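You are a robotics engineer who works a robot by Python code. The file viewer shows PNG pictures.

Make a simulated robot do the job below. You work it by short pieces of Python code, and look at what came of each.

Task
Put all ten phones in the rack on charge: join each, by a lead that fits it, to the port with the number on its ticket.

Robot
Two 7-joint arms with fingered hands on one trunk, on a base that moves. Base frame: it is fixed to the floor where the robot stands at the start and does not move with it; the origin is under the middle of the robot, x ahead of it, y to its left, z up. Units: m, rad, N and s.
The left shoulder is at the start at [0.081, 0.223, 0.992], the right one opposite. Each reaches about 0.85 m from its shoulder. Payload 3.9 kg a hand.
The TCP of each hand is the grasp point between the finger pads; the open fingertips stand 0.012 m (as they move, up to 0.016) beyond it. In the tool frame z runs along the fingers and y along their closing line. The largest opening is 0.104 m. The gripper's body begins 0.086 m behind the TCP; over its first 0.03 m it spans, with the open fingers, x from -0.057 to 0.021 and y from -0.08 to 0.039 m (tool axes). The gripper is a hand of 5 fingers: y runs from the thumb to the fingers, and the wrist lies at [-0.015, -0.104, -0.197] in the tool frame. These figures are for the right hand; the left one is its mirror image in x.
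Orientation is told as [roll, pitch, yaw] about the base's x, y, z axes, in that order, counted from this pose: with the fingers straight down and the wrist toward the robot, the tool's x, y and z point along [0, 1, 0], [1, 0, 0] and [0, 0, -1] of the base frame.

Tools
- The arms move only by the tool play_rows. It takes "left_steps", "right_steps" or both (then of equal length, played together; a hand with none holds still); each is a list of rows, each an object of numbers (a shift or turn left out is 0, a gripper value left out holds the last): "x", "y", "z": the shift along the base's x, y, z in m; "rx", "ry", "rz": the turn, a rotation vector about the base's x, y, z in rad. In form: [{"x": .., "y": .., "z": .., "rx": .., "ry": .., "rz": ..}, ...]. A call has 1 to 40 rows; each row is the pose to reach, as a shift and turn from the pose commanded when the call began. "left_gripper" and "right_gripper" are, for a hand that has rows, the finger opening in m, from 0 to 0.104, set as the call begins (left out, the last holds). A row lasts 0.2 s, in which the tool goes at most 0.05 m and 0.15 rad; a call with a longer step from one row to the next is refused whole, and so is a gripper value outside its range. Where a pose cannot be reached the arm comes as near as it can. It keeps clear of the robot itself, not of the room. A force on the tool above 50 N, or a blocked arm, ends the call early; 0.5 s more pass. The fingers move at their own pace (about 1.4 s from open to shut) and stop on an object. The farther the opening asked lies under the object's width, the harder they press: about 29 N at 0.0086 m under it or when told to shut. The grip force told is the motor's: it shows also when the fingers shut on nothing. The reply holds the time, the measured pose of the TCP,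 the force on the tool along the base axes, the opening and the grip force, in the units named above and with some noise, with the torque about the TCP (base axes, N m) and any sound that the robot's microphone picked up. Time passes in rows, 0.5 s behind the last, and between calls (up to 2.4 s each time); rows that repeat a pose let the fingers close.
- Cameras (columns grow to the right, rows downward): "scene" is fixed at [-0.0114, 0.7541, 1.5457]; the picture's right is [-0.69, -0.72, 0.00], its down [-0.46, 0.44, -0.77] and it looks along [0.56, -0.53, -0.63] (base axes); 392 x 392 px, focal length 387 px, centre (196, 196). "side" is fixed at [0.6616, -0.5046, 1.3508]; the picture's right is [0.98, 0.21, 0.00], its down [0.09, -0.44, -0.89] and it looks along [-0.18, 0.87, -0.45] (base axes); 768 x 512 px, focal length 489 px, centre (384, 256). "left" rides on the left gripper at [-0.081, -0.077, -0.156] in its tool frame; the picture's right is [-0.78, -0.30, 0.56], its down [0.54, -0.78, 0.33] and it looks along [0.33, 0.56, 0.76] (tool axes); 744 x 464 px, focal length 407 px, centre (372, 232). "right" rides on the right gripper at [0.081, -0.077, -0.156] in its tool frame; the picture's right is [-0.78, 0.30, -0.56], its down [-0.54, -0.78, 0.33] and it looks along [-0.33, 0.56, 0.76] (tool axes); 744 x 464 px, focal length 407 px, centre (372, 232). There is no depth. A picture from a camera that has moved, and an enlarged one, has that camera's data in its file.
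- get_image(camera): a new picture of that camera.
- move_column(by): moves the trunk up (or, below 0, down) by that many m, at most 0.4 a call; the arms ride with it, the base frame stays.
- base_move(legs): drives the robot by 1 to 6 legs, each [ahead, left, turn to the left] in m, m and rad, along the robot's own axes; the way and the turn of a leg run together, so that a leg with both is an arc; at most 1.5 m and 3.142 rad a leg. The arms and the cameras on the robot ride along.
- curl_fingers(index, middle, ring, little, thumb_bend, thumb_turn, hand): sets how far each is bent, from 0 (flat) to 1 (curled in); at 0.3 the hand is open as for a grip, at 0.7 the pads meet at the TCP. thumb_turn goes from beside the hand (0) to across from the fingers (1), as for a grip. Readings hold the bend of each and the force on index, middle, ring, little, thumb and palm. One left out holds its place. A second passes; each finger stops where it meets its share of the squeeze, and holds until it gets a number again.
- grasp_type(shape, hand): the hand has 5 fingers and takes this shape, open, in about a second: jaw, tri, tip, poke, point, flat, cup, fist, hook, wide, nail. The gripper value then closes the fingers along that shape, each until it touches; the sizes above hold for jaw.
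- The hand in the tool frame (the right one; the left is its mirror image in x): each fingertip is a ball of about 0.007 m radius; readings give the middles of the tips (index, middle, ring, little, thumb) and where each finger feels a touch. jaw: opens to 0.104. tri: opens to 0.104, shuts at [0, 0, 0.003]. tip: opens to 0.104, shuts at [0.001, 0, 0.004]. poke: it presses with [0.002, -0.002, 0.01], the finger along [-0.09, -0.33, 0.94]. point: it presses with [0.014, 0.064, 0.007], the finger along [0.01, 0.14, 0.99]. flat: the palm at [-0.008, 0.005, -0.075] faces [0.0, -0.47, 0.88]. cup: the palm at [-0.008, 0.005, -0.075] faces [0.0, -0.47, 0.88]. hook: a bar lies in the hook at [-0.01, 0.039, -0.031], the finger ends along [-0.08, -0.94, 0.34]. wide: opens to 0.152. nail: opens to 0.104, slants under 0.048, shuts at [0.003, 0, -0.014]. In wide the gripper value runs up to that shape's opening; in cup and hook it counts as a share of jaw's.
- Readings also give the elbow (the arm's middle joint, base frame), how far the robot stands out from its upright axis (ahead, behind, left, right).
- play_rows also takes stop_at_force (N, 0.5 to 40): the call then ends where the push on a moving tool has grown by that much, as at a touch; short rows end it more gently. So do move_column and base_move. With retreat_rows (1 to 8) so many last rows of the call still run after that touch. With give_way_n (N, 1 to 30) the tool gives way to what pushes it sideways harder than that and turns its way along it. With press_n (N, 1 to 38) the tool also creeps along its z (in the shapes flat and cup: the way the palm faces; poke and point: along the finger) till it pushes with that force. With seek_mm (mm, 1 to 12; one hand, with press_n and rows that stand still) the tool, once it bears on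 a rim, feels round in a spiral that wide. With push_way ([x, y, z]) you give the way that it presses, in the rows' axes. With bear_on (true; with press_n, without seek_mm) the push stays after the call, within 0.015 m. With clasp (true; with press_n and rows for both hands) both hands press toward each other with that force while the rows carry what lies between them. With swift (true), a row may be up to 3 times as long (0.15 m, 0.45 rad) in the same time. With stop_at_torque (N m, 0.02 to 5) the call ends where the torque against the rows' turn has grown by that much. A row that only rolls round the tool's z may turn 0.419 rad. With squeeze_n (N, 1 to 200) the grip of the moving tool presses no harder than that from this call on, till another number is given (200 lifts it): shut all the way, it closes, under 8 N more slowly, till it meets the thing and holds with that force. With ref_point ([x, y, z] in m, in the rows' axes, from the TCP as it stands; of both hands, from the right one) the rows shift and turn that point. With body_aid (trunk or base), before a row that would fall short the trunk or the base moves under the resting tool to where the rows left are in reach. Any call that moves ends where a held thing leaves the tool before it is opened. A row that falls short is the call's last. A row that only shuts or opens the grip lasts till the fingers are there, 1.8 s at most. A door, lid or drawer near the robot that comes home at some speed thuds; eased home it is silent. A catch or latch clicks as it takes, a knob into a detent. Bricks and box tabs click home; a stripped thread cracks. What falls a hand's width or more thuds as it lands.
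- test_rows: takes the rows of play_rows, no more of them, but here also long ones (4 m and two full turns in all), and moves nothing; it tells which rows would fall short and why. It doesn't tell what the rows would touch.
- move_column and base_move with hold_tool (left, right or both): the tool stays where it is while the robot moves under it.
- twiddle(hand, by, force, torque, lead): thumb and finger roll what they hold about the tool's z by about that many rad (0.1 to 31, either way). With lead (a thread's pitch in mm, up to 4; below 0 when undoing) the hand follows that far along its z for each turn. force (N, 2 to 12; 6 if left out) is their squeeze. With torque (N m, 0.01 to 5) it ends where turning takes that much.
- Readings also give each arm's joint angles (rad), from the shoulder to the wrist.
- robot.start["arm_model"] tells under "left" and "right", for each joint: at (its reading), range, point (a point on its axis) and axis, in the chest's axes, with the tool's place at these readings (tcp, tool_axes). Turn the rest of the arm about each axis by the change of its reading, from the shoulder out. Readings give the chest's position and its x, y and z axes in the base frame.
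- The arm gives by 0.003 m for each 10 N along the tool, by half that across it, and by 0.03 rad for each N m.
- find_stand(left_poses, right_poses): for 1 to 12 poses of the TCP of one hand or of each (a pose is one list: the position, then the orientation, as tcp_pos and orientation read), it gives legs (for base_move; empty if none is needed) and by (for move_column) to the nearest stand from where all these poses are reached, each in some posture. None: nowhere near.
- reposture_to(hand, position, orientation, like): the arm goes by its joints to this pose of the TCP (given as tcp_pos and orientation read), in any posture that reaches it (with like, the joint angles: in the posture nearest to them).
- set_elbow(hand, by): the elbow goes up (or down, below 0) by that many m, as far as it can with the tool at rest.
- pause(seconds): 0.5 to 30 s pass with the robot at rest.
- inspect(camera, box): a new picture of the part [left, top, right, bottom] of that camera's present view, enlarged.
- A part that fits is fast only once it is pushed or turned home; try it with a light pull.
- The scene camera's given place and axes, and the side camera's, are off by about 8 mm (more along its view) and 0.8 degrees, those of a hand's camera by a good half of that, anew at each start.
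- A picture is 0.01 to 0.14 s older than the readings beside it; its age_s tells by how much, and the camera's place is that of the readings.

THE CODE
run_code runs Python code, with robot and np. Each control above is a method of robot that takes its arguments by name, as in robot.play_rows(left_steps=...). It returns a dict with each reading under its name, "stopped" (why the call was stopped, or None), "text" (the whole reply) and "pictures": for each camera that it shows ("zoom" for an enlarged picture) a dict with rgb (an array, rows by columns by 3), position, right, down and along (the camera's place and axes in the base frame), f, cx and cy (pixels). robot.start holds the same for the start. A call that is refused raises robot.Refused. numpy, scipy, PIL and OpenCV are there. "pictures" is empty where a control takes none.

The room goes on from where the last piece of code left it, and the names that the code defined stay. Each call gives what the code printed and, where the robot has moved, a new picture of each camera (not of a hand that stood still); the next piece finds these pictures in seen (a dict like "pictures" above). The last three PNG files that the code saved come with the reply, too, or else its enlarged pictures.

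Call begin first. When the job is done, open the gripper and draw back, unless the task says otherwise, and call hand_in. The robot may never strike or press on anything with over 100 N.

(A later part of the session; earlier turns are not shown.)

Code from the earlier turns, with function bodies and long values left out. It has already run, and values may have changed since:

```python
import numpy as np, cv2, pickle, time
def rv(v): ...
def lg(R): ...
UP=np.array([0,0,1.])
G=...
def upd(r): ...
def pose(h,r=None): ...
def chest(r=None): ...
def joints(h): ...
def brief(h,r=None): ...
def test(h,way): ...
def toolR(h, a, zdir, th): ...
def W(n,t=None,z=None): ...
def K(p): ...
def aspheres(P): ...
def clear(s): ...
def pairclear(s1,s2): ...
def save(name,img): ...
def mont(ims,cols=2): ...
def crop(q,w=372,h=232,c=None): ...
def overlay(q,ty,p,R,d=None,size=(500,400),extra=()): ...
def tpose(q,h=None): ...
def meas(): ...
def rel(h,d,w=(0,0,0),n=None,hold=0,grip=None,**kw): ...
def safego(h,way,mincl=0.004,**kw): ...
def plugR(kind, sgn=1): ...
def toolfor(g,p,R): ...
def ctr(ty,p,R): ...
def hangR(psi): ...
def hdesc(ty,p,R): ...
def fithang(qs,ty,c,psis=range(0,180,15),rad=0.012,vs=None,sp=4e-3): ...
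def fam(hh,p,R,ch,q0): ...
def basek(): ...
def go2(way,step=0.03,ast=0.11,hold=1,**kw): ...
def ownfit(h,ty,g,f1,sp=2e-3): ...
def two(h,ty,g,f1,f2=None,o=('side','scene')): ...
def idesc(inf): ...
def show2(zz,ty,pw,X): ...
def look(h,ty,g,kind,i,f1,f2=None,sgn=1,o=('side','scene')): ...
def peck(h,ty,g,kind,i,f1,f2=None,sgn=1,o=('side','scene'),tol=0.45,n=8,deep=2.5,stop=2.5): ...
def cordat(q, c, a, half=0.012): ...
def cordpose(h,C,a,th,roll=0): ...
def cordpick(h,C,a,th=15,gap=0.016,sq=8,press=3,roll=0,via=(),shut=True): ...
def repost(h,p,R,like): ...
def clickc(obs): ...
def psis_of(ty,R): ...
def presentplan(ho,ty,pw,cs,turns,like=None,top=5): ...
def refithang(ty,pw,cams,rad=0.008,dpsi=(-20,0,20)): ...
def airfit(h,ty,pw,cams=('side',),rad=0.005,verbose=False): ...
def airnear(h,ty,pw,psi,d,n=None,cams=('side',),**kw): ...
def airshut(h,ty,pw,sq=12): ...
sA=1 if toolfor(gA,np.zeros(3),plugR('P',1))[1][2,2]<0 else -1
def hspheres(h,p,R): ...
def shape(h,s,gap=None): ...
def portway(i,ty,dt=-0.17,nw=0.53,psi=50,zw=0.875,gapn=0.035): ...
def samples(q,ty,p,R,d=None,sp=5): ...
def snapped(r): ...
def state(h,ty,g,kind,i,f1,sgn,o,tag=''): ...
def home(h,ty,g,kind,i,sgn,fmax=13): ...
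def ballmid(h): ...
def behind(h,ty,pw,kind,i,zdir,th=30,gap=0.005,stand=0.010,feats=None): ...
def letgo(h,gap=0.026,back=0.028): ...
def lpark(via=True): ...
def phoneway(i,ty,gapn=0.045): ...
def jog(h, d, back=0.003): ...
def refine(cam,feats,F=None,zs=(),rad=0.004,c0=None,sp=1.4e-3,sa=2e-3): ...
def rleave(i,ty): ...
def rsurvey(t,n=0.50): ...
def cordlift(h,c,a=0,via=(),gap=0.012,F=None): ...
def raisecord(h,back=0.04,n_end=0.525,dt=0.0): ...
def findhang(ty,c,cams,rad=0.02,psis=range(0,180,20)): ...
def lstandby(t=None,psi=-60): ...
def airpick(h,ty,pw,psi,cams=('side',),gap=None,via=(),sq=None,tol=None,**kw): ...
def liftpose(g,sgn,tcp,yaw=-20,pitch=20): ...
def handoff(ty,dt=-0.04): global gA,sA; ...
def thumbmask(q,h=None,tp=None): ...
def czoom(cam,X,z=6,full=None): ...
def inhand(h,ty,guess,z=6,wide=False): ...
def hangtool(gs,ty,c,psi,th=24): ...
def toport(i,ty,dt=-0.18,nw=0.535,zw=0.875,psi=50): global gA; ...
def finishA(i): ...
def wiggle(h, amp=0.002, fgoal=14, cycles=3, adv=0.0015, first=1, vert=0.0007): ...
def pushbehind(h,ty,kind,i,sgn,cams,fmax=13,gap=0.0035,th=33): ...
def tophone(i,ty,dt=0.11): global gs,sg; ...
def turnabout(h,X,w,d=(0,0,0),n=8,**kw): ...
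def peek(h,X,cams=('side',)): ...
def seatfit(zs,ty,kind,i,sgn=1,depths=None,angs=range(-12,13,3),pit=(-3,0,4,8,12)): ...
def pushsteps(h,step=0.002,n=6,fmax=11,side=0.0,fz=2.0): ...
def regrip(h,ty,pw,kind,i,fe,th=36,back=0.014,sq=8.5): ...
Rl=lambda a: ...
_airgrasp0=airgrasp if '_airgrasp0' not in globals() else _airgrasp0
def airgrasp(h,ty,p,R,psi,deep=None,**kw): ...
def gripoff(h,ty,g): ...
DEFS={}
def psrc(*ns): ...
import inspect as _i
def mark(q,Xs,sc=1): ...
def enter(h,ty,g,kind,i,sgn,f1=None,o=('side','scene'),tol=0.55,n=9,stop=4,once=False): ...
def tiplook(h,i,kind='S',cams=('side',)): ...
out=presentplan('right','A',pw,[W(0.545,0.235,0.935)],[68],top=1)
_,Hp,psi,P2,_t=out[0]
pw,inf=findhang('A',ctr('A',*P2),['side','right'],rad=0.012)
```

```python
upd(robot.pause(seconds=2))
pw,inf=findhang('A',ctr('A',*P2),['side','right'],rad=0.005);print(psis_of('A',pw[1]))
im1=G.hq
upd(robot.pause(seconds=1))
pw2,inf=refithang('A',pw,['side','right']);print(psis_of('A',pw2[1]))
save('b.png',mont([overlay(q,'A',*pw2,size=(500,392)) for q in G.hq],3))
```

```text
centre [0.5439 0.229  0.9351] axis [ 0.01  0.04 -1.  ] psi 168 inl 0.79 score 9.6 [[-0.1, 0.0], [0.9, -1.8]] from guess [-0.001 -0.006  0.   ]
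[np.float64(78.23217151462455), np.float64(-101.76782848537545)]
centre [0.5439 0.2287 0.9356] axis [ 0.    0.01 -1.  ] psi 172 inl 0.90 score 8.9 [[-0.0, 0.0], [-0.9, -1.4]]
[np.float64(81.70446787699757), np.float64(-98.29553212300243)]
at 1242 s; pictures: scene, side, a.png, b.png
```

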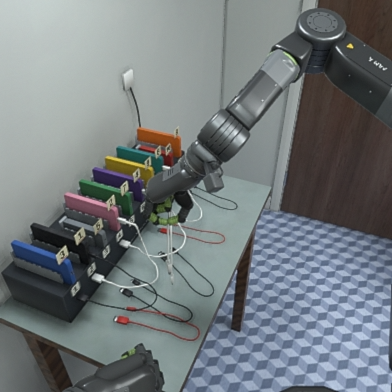

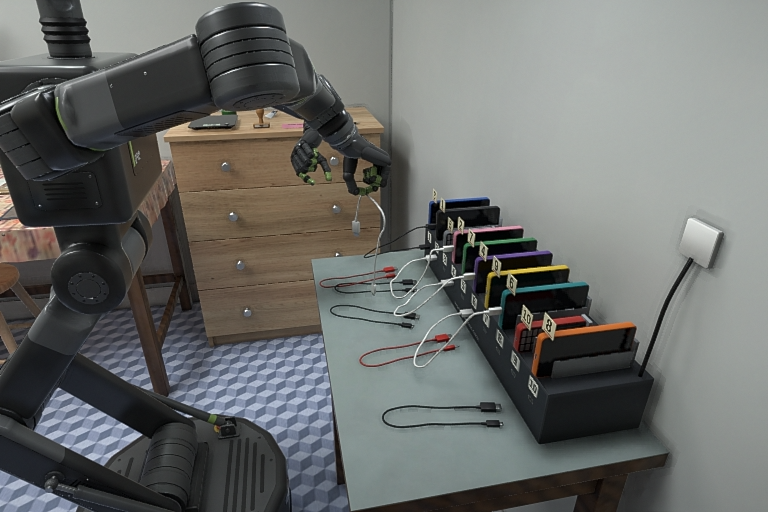

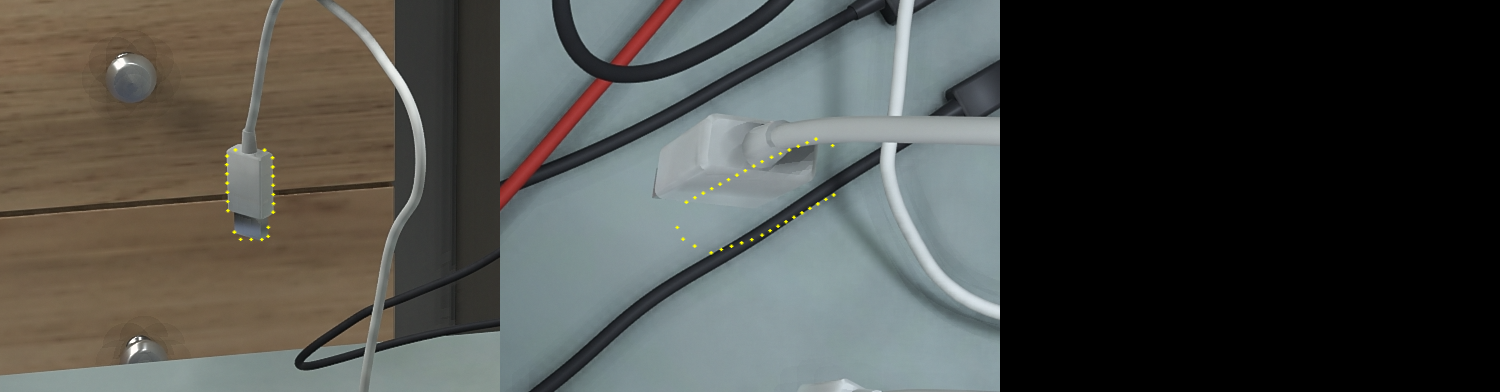

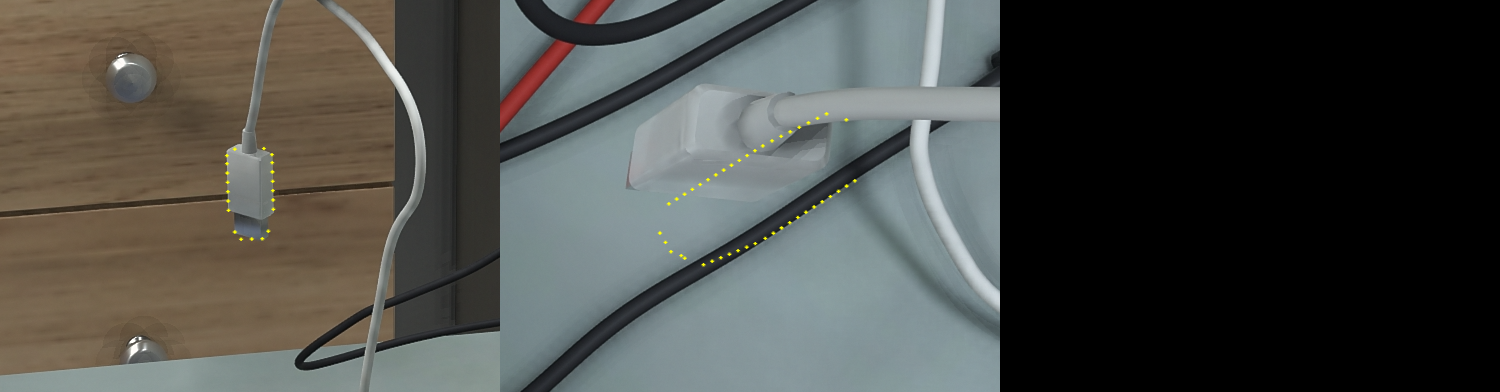

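```python
psrc('fithang','overlay')
c=ctr('A',*P2)
qs=[czoom(cm,c) for cm in ('side','scene','left','right')]
save('a.png',mont([crop(q,500,392) if q['cam']!='scene' else cv2.resize(crop(q,250,196),(500,392),interpolation=cv2.INTER_CUBIC) for q in qs],2))
```

```text
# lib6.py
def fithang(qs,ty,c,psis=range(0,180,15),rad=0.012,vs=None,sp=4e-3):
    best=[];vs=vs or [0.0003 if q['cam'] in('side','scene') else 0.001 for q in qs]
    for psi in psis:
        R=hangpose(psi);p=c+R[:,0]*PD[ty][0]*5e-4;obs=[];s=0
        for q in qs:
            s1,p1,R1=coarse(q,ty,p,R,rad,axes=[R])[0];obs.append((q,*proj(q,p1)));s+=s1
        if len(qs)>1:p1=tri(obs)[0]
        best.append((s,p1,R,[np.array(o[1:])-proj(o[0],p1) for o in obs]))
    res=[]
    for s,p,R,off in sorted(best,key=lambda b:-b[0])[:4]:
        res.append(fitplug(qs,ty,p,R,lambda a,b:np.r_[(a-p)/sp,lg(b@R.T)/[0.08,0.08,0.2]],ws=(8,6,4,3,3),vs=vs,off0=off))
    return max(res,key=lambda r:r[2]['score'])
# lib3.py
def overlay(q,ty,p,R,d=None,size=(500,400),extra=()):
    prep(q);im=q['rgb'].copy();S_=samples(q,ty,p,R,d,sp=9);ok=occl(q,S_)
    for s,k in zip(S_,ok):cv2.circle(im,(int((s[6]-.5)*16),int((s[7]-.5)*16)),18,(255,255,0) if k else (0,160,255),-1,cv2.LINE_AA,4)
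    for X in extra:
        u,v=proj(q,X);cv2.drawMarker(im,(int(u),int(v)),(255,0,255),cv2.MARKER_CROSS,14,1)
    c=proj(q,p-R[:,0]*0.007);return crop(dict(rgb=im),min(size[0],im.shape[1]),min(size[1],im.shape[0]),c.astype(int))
at 1242 s; pictures: a.png
```

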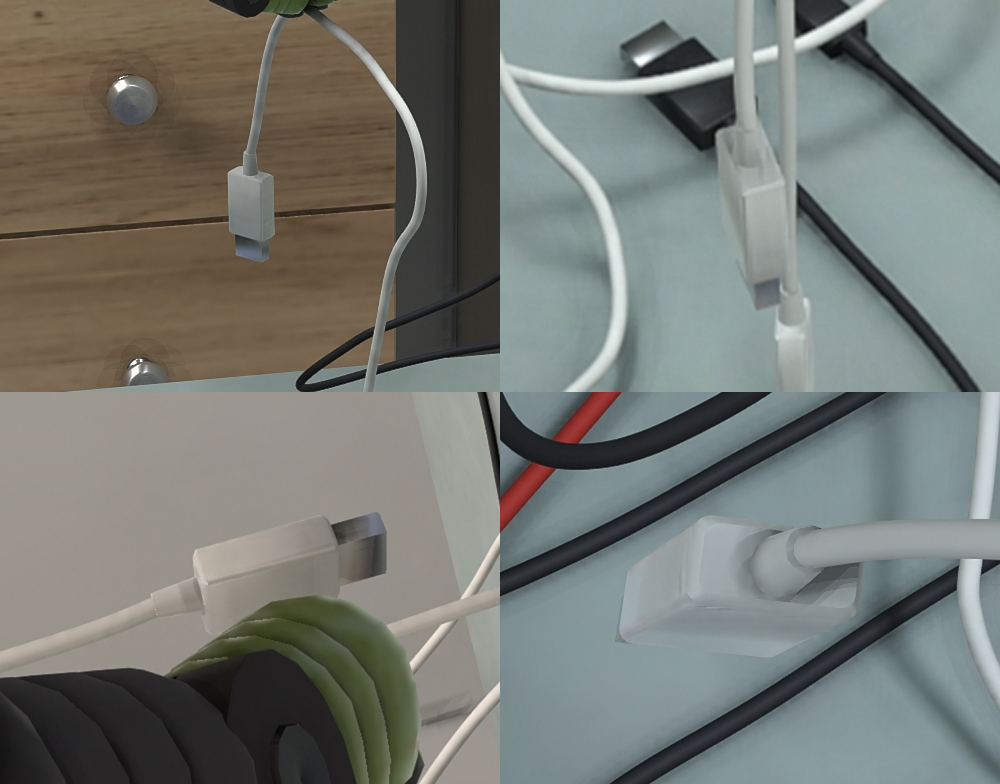

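```python
p,R,inf=fithang(qs[:3],'A',c,psis=range(120,170,8),rad=0.005);pw=(p,R);print(hdesc('A',p,R),inf['inl'],inf['off'].round(1).tolist(),psis_of('A',R))
save('a.png',mont([overlay(q,'A',p,R,size=(392,392)) for q in inf['qs']+[qs[3]]],4))
out=presentplan('right','A',pw,[W(0.545,0.235,0.935),W(0.52,0.235,0.935)],range(-180,181,15),top=14)
```

```text
centre [0.5447 0.2347 0.9334] axis [-0.01 -0.01 -1.  ] psi 134 0.9502923976608187 [[0.1, -0.3], [-0.1, -0.2], [6.3, -7.8]] [np.float64(43.802847399679735)]
c [0.55 0.24 0.94] turn -15 psi 29 marg 0.58 0.43 0.34 pair -0.010 clear 0.150
c [0.52 0.23 0.94] turn -15 psi 29 marg 0.49 0.36 0.29 pair -0.010 clear 0.150
c [0.55 0.24 0.94] turn 0 psi 44 marg 0.62 0.30 0.20 pair -0.010 clear 0.146
c [0.52 0.23 0.94] turn -90 psi -46 marg 0.29 0.68 0.45 pair -0.010 clear 0.150
c [0.55 0.24 0.94] turn -90 psi -46 marg 0.28 0.78 0.54 pair -0.010 clear 0.150
c [0.52 0.23 0.94] turn 0 psi 44 marg 0.53 0.23 0.18 pair -0.010 clear 0.150
c [0.55 0.24 0.94] turn -75 psi -31 marg 0.36 0.53 0.32 pair -0.010 clear 0.150
c [0.55 0.24 0.94] turn -30 psi 14 marg 0.58 0.38 0.18 pair -0.010 clear 0.150
c [0.52 0.23 0.94] turn -105 psi -61 marg 0.21 0.88 0.71 pair -0.010 clear 0.150
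c [0.52 0.23 0.94] turn -30 psi 14 marg 0.49 0.30 0.12 pair -0.010 clear 0.150
c [0.55 0.24 0.94] turn -60 psi -16 marg 0.44 0.47 0.17 pair -0.010 clear 0.150
c [0.55 0.24 0.94] turn -105 psi -61 marg 0.19 0.94 0.81 pair -0.010 clear 0.150
c [0.55 0.24 0.94] turn -45 psi -1 marg 0.51 0.39 0.12 pair -0.010 clear 0.150
c [0.52 0.23 0.94] turn -75 psi -31 marg 0.36 0.42 0.23 pair -0.010 clear 0.150
at 1242 s; pictures: a.png
```

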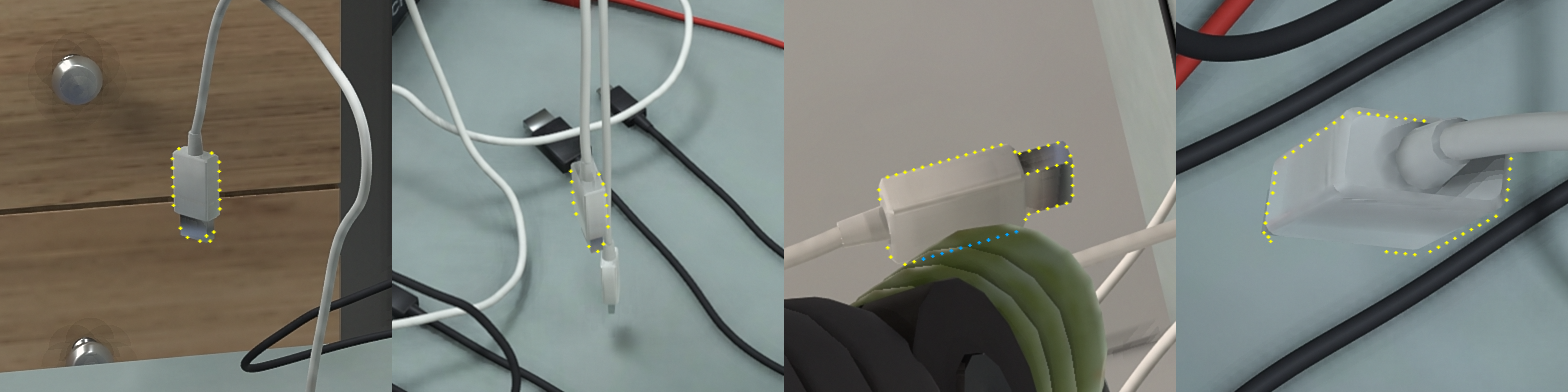

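```python
def hangnow(ty,c,cams=('side','scene'),rad=0.008,psis=range(0,180,15)):
    qs=[czoom(cm,c) for cm in cams];p,R,inf=fithang(qs,ty,c,psis=psis,rad=rad);print(hdesc(ty,p,R),'inl %.2f'%inf['inl'],inf['off'].round(1).tolist(),np.round(psis_of(ty,R)[0]) if ty!='B' else '')
    G.im+=[overlay(q,ty,p,R,size=(300,392)) for q in inf['qs']];return (p,R)
G.im=[]
c0=ctr('A',*pw);p,R=pose('right');off=R.T@(c0-p)
r=safego('right',[(p+W(-0.02,0,-0.045),R)],step=0.008,hold=3)
p,R=pose('right');pw=hangnow('A',p+R@off)
c=ctr('A',*pw);Rz=rv(UP*np.radians(-40))
r=safego('right',[(c+Rz@(p-c),Rz@R)],step=0.01,ast=0.04,hold=4)
p,R=pose('right');pw=hangnow('A',p+R@off)
save('a.png',mont(G.im,4))
```

```text
centre [0.5235 0.2208 0.8946] axis [ 0.02  0.03 -1.  ] psi 130 inl 0.97 [[0.2, -0.1], [0.2, 0.0]] 40.0
centre [0.531  0.222  0.8923] axis [ 0.01  0.06 -1.  ] psi 170 inl 0.85 [[0.2, -0.1], [0.2, 0.1]] 80.0
at 1249 s; pictures: scene, right, side, a.png
```

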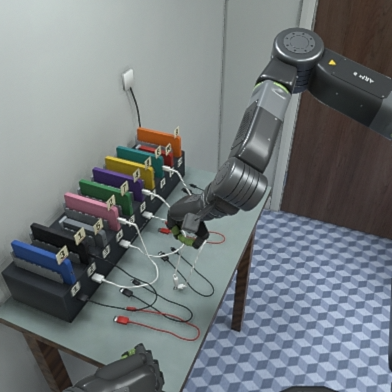

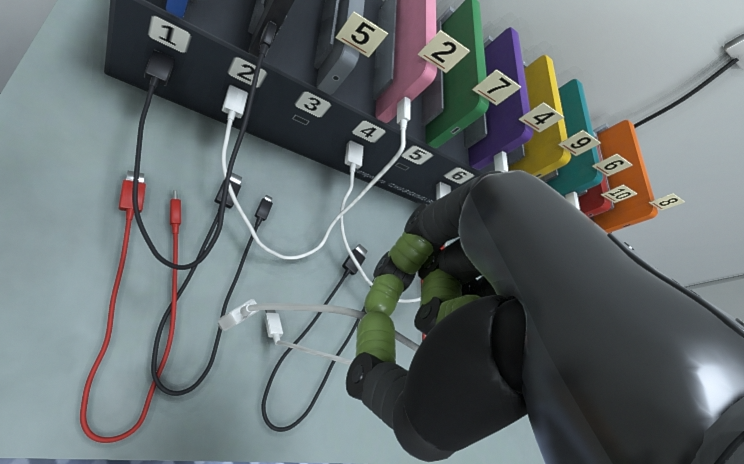

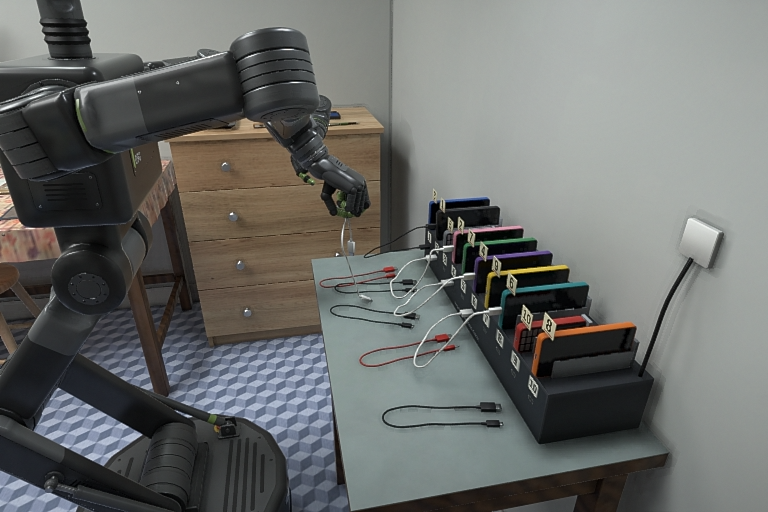

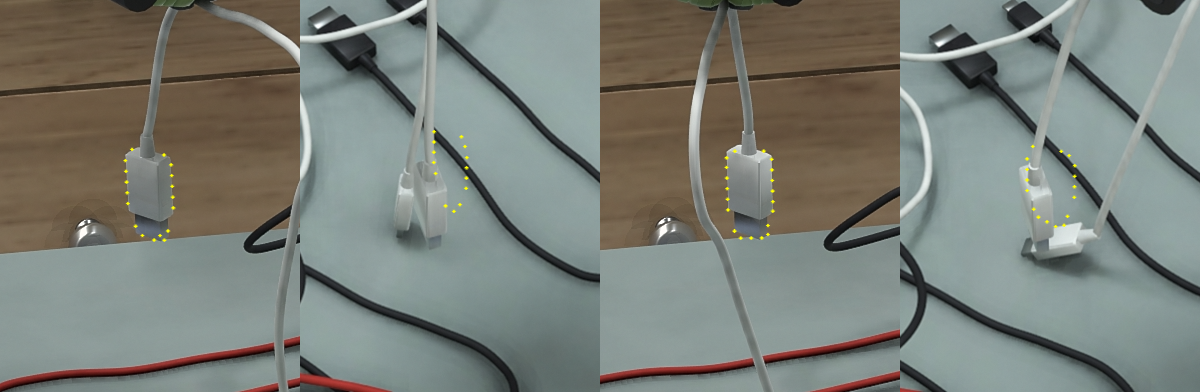

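```python
G.im=[]
p,R=pose('right');c=p+R@off
r=safego('right',[(p-UP*0.012,R)],step=0.006,hold=2)
p,R=pose('right');c=p+R@off;Rz=rv(UP*np.radians(35))
r=safego('right',[(c+Rz@(p-c),Rz@R)],step=0.01,ast=0.04,hold=4)
upd(robot.pause(seconds=2))
p,R=pose('right');pw=hangnow('A',p+R@off,cams=('side','left'),rad=0.006)
G.im+=[crop(czoom('scene',p+R@off),300,392),crop(czoom('right',p+R@off,z=3),300,392)]
save('a.png',mont(G.im,4))
```

```text
centre [0.5318 0.231  0.8763] axis [-0.01  0.01 -1.  ] psi 128 inl 0.85 [[0.3, -0.2], [2.1, -8.5]] 38.0
at 1256 s; pictures: scene, right, side, a.png
```

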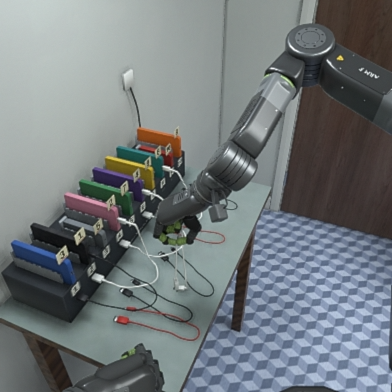

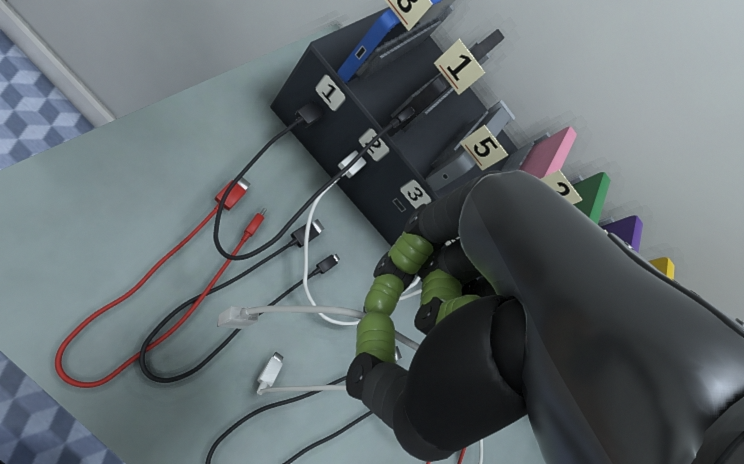

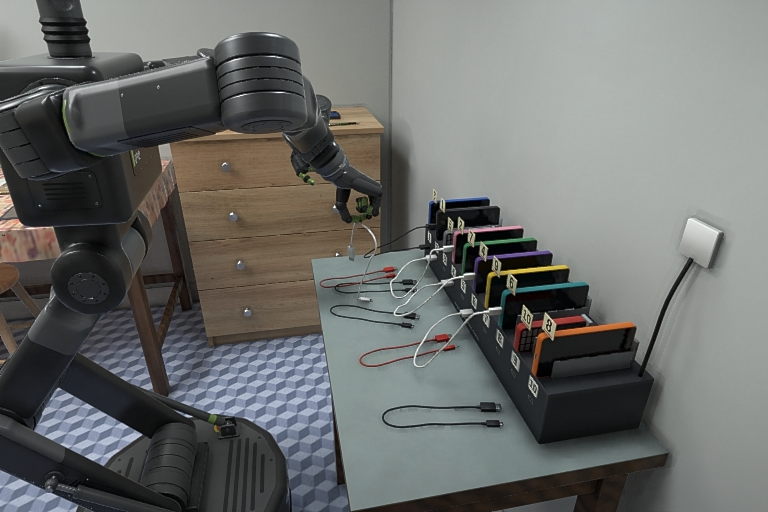

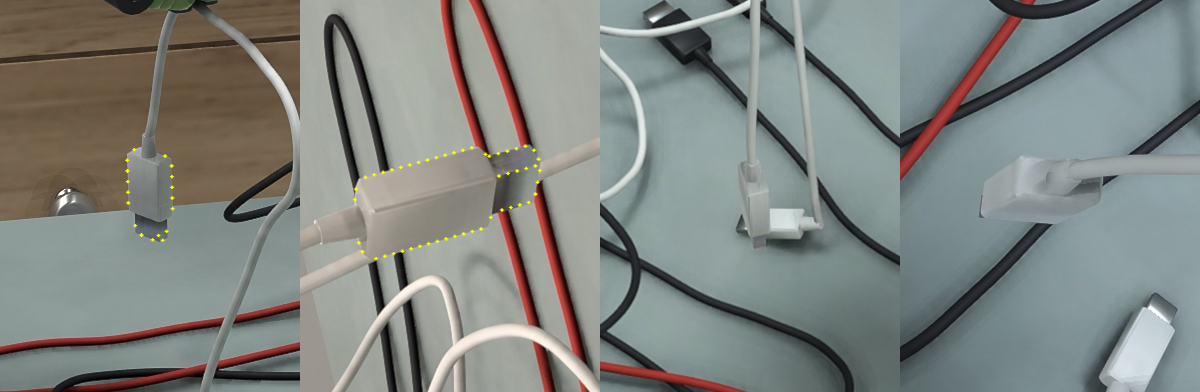

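```python
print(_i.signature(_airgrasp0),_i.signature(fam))
ch=chest();ph,Rh=pose('right');c=ctr('A',*pw)
for cc in (W(0.53,0.23,0.935),W(0.50,0.28,0.935)):
    Hp=(cc+(ph-c),Rh);mh,qh,Ph=fam('right',*Hp,ch,joints('right'));sh=np.vstack([hspheres('right',*Hp),aspheres(Ph)]);print(np.round(K(cc),2),'R marg %.2f'%mh)
    for th in (15,37):
        s=''
        for psi in range(-130,31,15):
            Rg=toolR('left',-UP,hangR(psi),th);pg=cc-Rg@np.array([0,0,0.0035]);mt,qt,Pt=fam('left',pg,Rg,ch,joints('left'));st=np.vstack([hspheres('left',pg,Rg),aspheres(Pt)])
            s+=' %d:%.2f/%.3f/%.2f'%(psi,mt,pairclear(sh,st),clear(st).min())
        print('  th',th,s)
```

```text
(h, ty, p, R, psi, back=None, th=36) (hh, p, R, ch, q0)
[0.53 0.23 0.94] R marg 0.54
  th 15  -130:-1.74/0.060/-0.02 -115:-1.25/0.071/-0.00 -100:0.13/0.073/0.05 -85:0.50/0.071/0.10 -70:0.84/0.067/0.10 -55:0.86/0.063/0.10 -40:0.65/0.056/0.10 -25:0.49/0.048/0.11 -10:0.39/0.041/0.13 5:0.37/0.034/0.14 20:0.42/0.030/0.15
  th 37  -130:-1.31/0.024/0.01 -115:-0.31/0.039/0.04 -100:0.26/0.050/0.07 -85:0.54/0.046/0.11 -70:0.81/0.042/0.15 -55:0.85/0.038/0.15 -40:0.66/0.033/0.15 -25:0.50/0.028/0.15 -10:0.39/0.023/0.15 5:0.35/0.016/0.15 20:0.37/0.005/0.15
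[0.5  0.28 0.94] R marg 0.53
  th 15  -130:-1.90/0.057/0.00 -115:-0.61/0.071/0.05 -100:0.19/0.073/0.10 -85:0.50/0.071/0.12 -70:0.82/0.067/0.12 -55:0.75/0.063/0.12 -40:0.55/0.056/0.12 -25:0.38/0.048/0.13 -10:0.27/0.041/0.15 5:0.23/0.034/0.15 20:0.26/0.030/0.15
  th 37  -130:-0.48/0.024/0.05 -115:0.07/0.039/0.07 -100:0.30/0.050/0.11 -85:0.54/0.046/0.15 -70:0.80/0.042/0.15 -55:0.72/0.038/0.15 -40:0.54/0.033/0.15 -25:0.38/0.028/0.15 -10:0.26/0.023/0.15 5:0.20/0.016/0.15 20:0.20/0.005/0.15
at 1256 s; pictures: none, as the robot has not moved
```

```python
lib='''
def hangnow(ty,c,cams=('side','scene'),rad=0.008,psis=range(0,180,15)):
    qs=[czoom(cm,c) for cm in cams];p,R,inf=fithang(qs,ty,c,psis=psis,rad=rad);print(hdesc(ty,p,R),'inl %.2f'%inf['inl'],inf['off'].round(1).tolist(),np.round(psis_of(ty,R)[0]) if ty!='B' else '')
    G.im+=[overlay(q,ty,p,R,size=(300,392)) for q in inf['qs']];return (p,R)
def twist(h,ty,pw,p1,p2,th=15,gap=0.032,cams=('side',),sq=5):
    # pinch a hanging plug, turn it about the vertical and let it go
    c=ctr(ty,*pw);b=np.array([0,0,0.0035]);R1=toolR(h,-UP,hangR(p1),th);u=hangR(p1);pg=c-R1@b
    r=safego(h,[(pg-u*0.09+UP*0.01,R1),(pg-u*0.03,R1)],hold=1,grip=gap)
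    if r is None or r['stopped']:return False
    p,R,inf,zq,q=airfit(h,ty,pw,cams);c2=ctr(ty,p,R);print(' ',hdesc(ty,p,R),'inl %.2f'%inf['inl'])
    if inf['inl']>0.5 and np.linalg.norm(c2-c)<0.01:c=c2
    pt,Rt=tpose(q);rel(h,c-R1@b-pt,lg(R1@Rt.T),n=5,hold=1)
    r=rel(h,[0,0,0],n=1,hold=8,grip=0.0,squeeze_n=sq);print('  gap',r[h+'_finger_gap'],r[h+'_finger forces'][::4],r[h+'_fingertips'][::4]);G.im=[crop(czoom(h,c),400,392)]
    if r[h+'_finger forces'][0]>0.8:
        turnabout(h,c,UP*np.radians(p2-p1),n=int(abs(p2-p1)/4)+1);G.im.append(crop(czoom(h,c),400,392))
    for g_ in (0.012,0.018,gap):rel(h,[0,0,0],n=1,hold=2,grip=g_)
    rel(h,-hangR(p2)*0.05,n=6,hold=1);return True
'''
open('/workdir/runs/start0/lib32.py','w').write(lib);exec(lib)
p,R=pose('right');c=ctr('A',*pw);off=R.T@(c-p)
r=safego('right',[(p+UP*0.057,R)],step=0.008,hold=4)
G.im=[];p,R=pose('right');pw=hangnow('A',p+R@off,cams=('side','left'),rad=0.005,psis=range(110,150,10))
phi=psis_of('A',pw[1])[0]
twist('left','A',pw,phi-90,20);print(brief('left'))
pw=hangnow('A',ctr('A',*pw),cams=('side','left'),rad=0.005)
save('a.png',mont([cv2.resize(i,(360,392)) for i in G.im],4))
```

```text
centre [0.5326 0.2303 0.9333] axis [-0.   -0.01 -1.  ] psi 128 inl 0.91 [[0.3, -0.3], [3.3, -8.8]] 38.0
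  centre [0.5333 0.2303 0.9347] axis [-0.  0. -1.] psi 126 inl 0.78
  gap 0.0 [7.6, 7.6] [[-0.0019, 0.004, 0.0045], [0.0006, -0.0136, 0.0043]]
[]
left p=[0.362  0.3886 0.934 ] o=[ 1.305  0.005 -0.815] F=[-0.1, -0.1, 0.2] gap=0.0303 grip=0.0 ff=[0.1, 0.0, 0.0, 0.0, 0.1, 0.1] q=[0.422, 0.314, -1.253, 2.157, -0.679, -1.244, -0.323] stop=None
centre [0.5374 0.2336 0.9286] axis [-0.07  0.03 -1.  ] psi 147 inl 0.62 [[0.0, 0.1], [-0.7, 2.1]] 57.0
at 1278 s; pictures: scene, right, left, side, a.png
```

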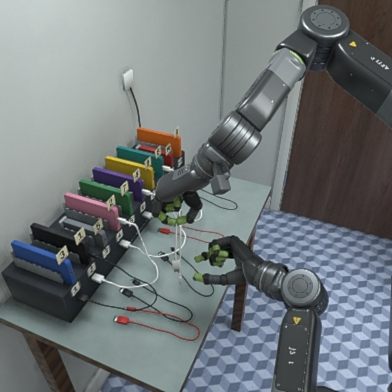

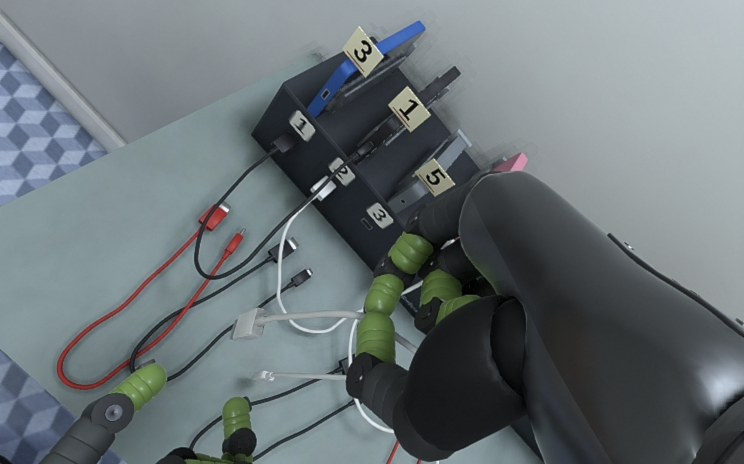

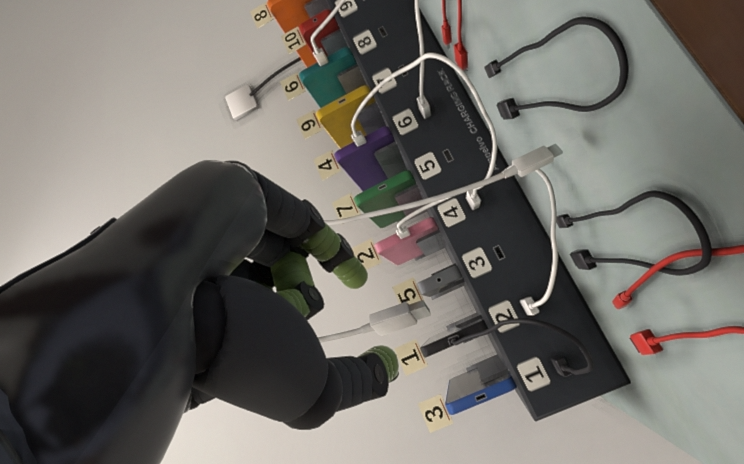

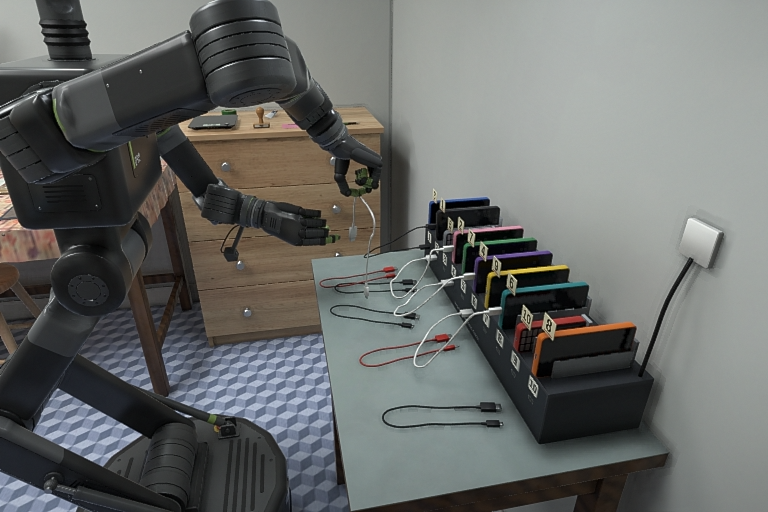

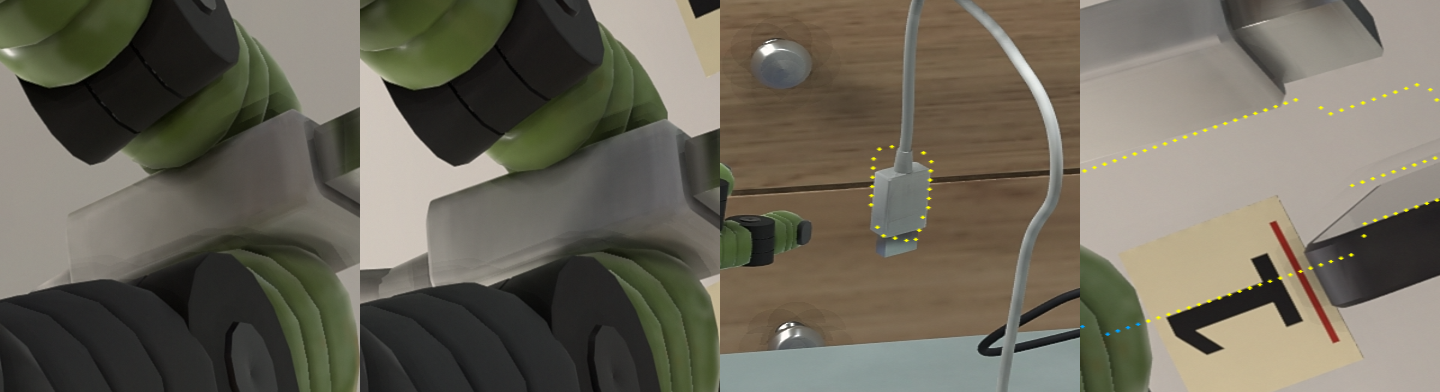

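```python
r=safego('left',[(W(0.47,0.31,0.95),toolR('left',-UP,hangR(-40),30))],hold=2);print(brief('left'))
G.im=[];pw=hangnow('A',ctr('A',*pw)+W(0,-0.008,-0.005),cams=('side','right'),rad=0.009,psis=range(0,50,10))
q=czoom('scene',ctr('A',*pw));G.im.append(overlay(q,'A',*pw,size=(300,392)));q=czoom('left',ctr('A',*pw),z=3);G.im.append(overlay(q,'A',*pw,size=(300,392)))
save('a.png',mont(G.im,4))
```

```text
left p=[0.3099 0.4694 0.9493] o=[ 1.048 -0.003 -1.86 ] F=[-0.19, -0.1, 0.1] gap=0.0303 grip=0.1 ff=[0.0, 0.0, 0.0, 0.0, 0.1, 0.0] q=[1.948, 0.901, -2.525, 2.112, 0.684, 0.347, -0.648] stop=None
centre [0.5356 0.2207 0.9289] axis [-0.06  0.05 -1.  ] psi 22 inl 0.72 [[-0.6, 0.2], [15.3, -14.2]] -68.0
at 1281 s; pictures: scene, left, side, a.png
```

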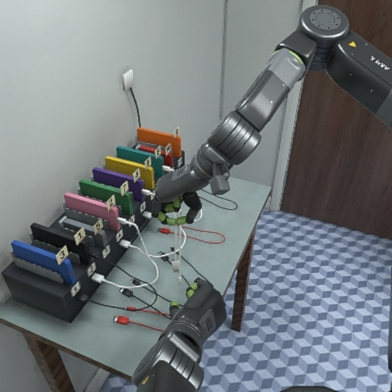

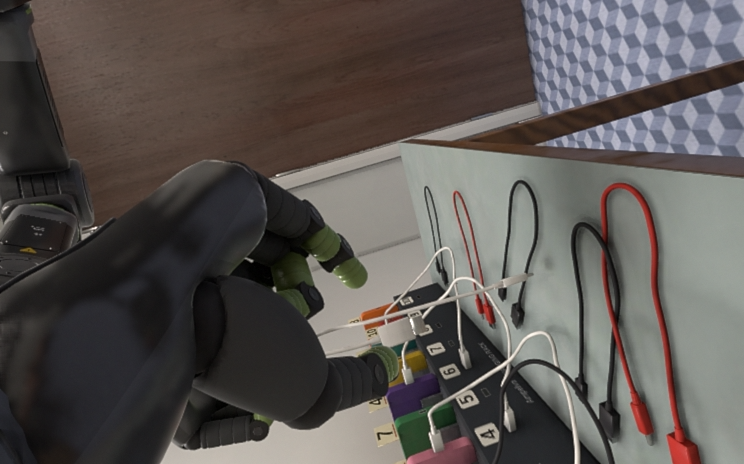

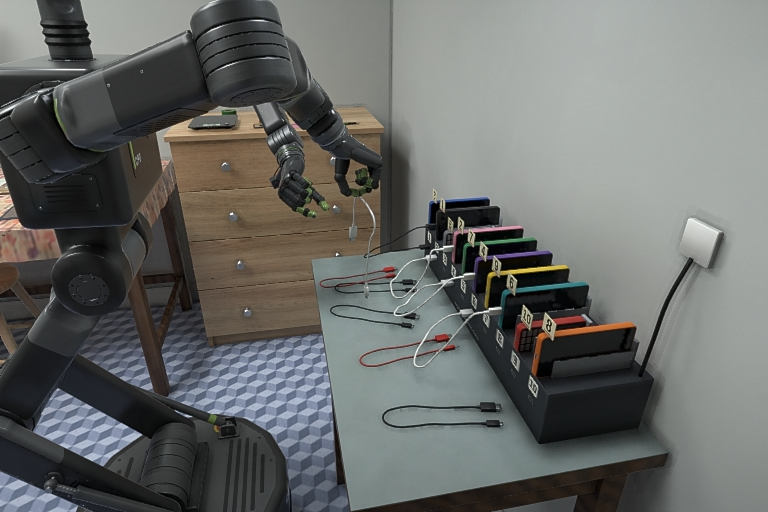

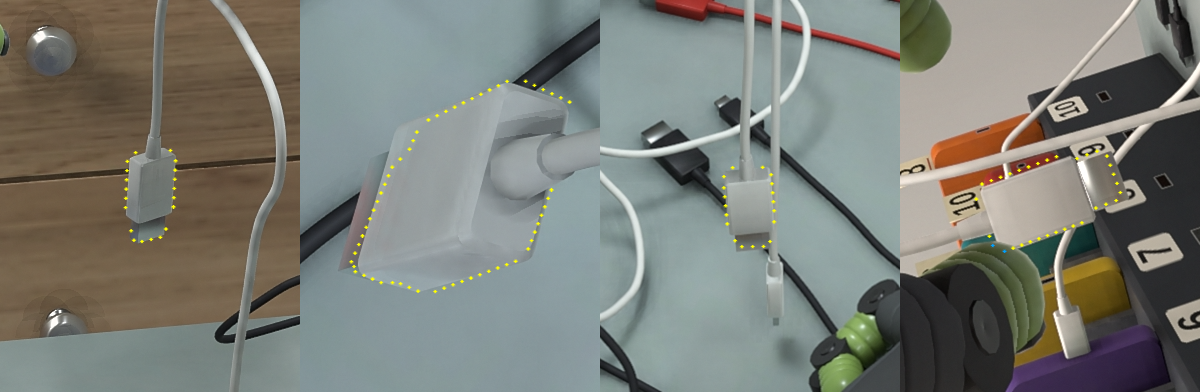

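```python
G.im=[];pw=hangnow('A',ctr('A',*pw),cams=('side','scene','left'),rad=0.004,psis=range(20,50,8))
gA=airpick('left','A',pw,psis_of('A',pw[1])[0],th=37,back=0.0145)
print(gripoff('left','A',gA) if gA is not None else None)
```

```text
centre [0.5355 0.2212 0.9282] axis [-0.07  0.09 -0.99] psi 27 inl 0.98 [[0.1, -0.0], [0.4, -0.3], [7.4, 2.1]] -63.0
  centre [0.5351 0.2194 0.9286] axis [-0.09  0.11 -0.99] psi 28 inl 0.86 md 0.0 D [0.2 0.  0.2] to go [44.1  2.6 -7.2] turn 2.0
  centre [0.5341 0.2199 0.9268] axis [-0.07  0.11 -0.99] psi 30 inl 0.75 md 0.1 D [1.1 0.4 1.3] to go [ 9.9 -0.5 -1.2] turn 2.5
  centre [0.5353 0.2194 0.9286] axis [-0.08  0.14 -0.99] psi 29 inl 0.82 md -1.8 D [-0.3  0.4  0.7] to go [ 0.2  0.8 -0.4] turn 1.7
gap 0.0087 [5.2, 5.1] [[-0.0011, 0.0063, 0.0042], None, None, None, [0.0, -0.0091, 0.0034]]
gap 0.0088 [11.9, 0.0, 0.1, 0.0, 11.9, 0.0] [[-0.0009, 0.0094, 0.0033], [-0.0006, -0.0158, 0.0031]] [[-0.0011, 0.0061, 0.0043], None, None, None, [-0.0008, -0.0098, 0.0041]]
c(tool) [-2.1 -1.2  3.8] axis [-0.792 -0.03   0.609] y [ 0.026 -1.    -0.016] inl 0.77
pinch 13.8 mm behind the front, plug -1.1 mm outward, theta 38, yaw -2
at 1292 s; pictures: scene, left, side, a.png
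```

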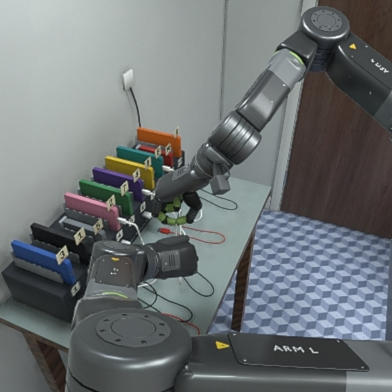

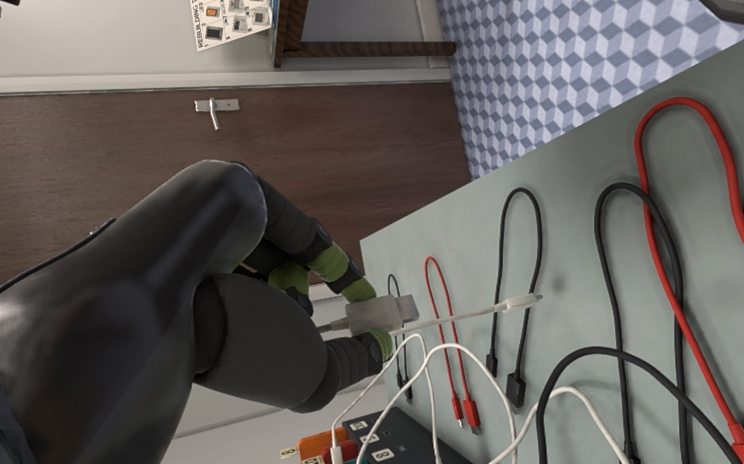

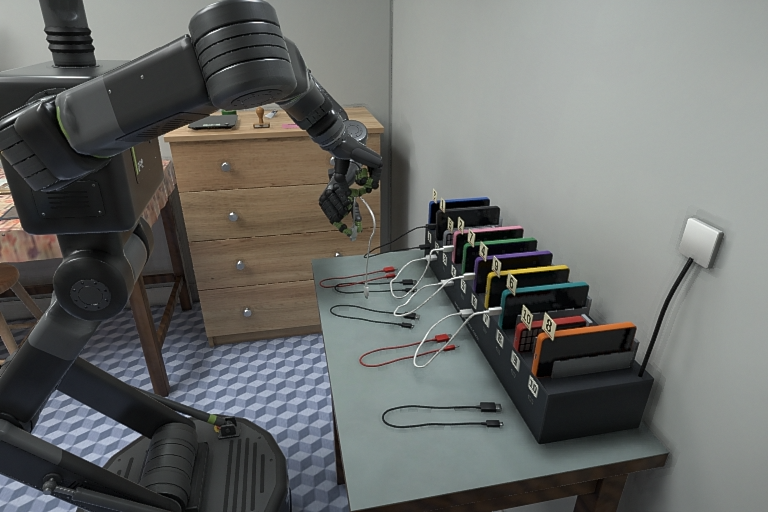

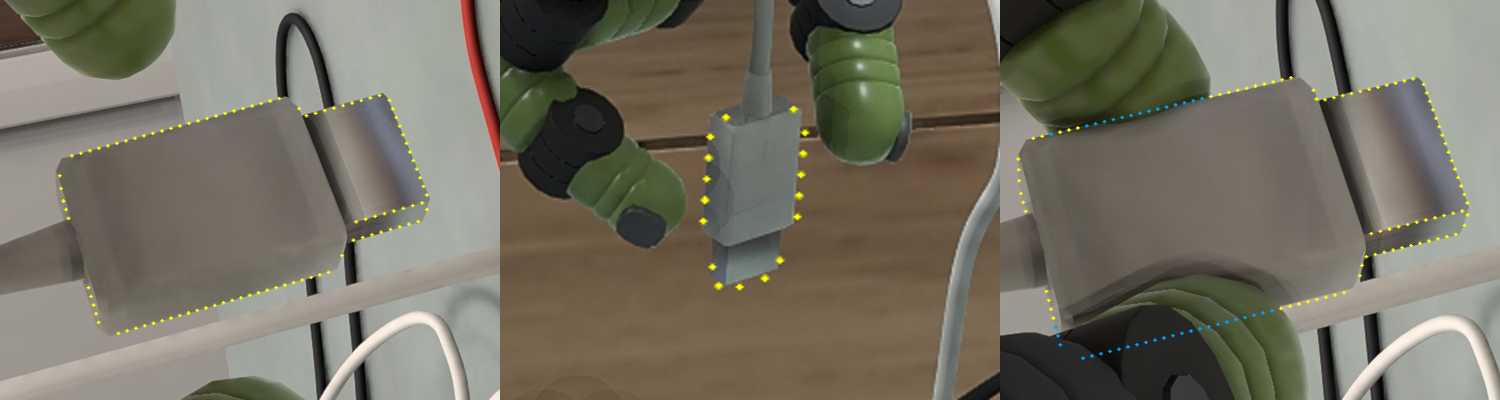

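```python
lib='''
def handoff(ty,dt=-0.04,d=0.06,dz=0.05,low=0.0):
    global sA,gA
    bt=basek()[1];uu=hangR(-100)
    if low:
        pl,Rl=pose('left');pr,Rr=pose('right');go2([((pl-UP*low,Rl),(pr-UP*low,Rr))],step=0.012)
    p,R=pose('right')
    r=safego('right',[(p+uu*d-UP*dz,R)],step=0.012,hold=1)
    if r is None:return None
    r=rel('right',[0,0,0],n=1,hold=5,grip=0.03)
    R2=toolR('right',hangR(60),-UP,0)
    r=safego('right',[(p+uu*0.08+UP*0.02,R),(W(0.48,bt-0.22,1.0),R2),(W(0.48,bt-0.24,0.885),toolR('right',-UP,hangR(45),38))],hold=1)
    if r is None:return None
    shape('right','tip',0.028)
    return liftlead(ty,dt)
def liftlead(ty,dt=-0.04):
    global sA
    bt=basek()[1];sA=1 if toolfor(gA,np.zeros(3),plugR('P',1))[1][2,2]<0 else -1
    Lh=liftpose(gA,sA,W(0.58,bt+dt,1.215));p,R=pose('left')
    r=safego('left',[(p+UP*0.12,R),(W(0.57,bt+dt+0.04,1.15),rv(lg(Lh[1]@R.T)*0.5)@R),Lh],step=0.02,ast=0.08,hold=2)
    if r is None:return None
    upd(robot.pause(seconds=2));print(brief('left'))
    return findhang(ty,pose('left')[0]+W(-0.023,0.044,-0.325),['side','scene'],rad=0.02)[0]
'''
open('/workdir/runs/start0/lib33.py','w').write(lib);exec(lib)
pw=handoff('C',d=0.04,dz=0.04,low=0.025)
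if pw is not None:print(psis_of('C',pw[1]))
```

```text
UNREACH right hand would fall short: row 12, 13, 14 (row 12: joint 3, 5, 7 at its end (1 is at the shoulder); short by 0.007 m and 0.209 rad; another posture of the arm reaches the last pose; with body_aid the robot looks for a place from which the rows are in reach)
right fingertips at the last pose, as now bent (base frame): [[0.42, 0.173, 0.892], [0.438, 0.145, 0.92], [0.442, 0.147, 0.938], [0.444, 0.1
at 1298 s; pictures: scene, right, left, side
```

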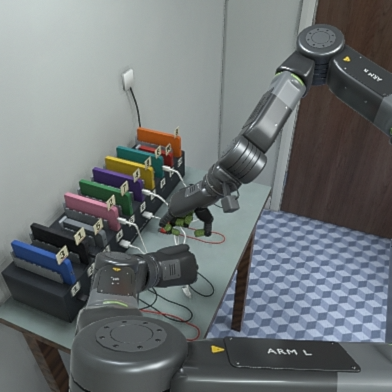

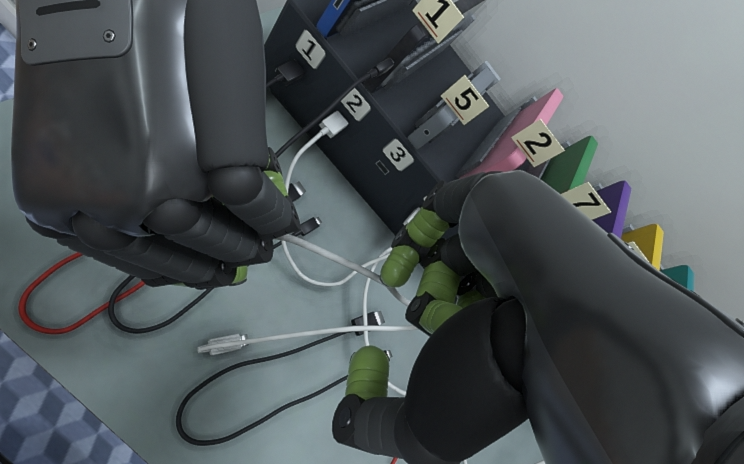

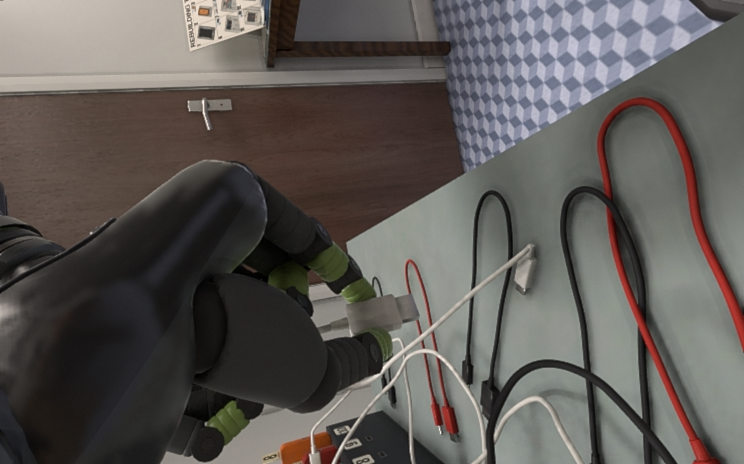

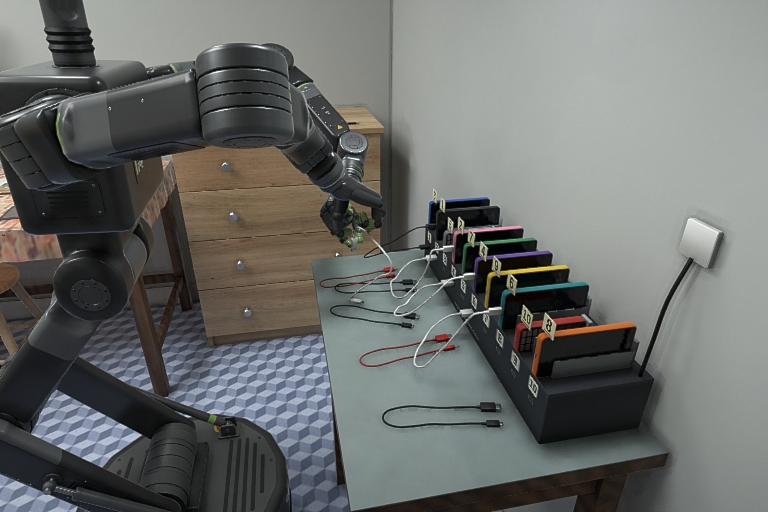

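```python
p,R=pose('right');bt=basek()[1];uu=hangR(-100);R2=toolR('right',hangR(45),-UP,0)
r=safego('right',[(p+uu*0.03+UP*0.05,R),(W(0.49,bt-0.2,1.0),R2)],hold=1);print(brief('right'))
goal=(W(0.48,bt-0.24,0.885),toolR('right',-UP,hangR(45),38))
print(test('right',[goal])[:200])
print(fam('right',*goal,chest(),joints('right'))[:2])
```

```text
right p=[0.4411 0.2165 0.9978] o=[ 0.003 -0.001 -0.376] F=[0.8, -0.8, -0.1] gap=0.0297 grip=0.1 ff=[0.0, 0.0, 0.0, 0.0, 0.1, 0.0] q=[2.086, 0.67, -2.093, 2.217, -1.892, 1.599, -0.852] stop=None
right hand would fall short: row 4, 5, 6, 7, 8, 9, 10, 11 (row 4: joint 4, 5 at its end (1 is at the shoulder); short by 0.009 m and 0.227 rad; another posture of the arm reaches the last pose; with b
(np.float64(-1.8897730730865376), array([ 1.9224,  1.0939, -2.5156,  1.681 , -2.8123, -0.9448, -2.952 ]))
at 1302 s; pictures: scene, right, side
```

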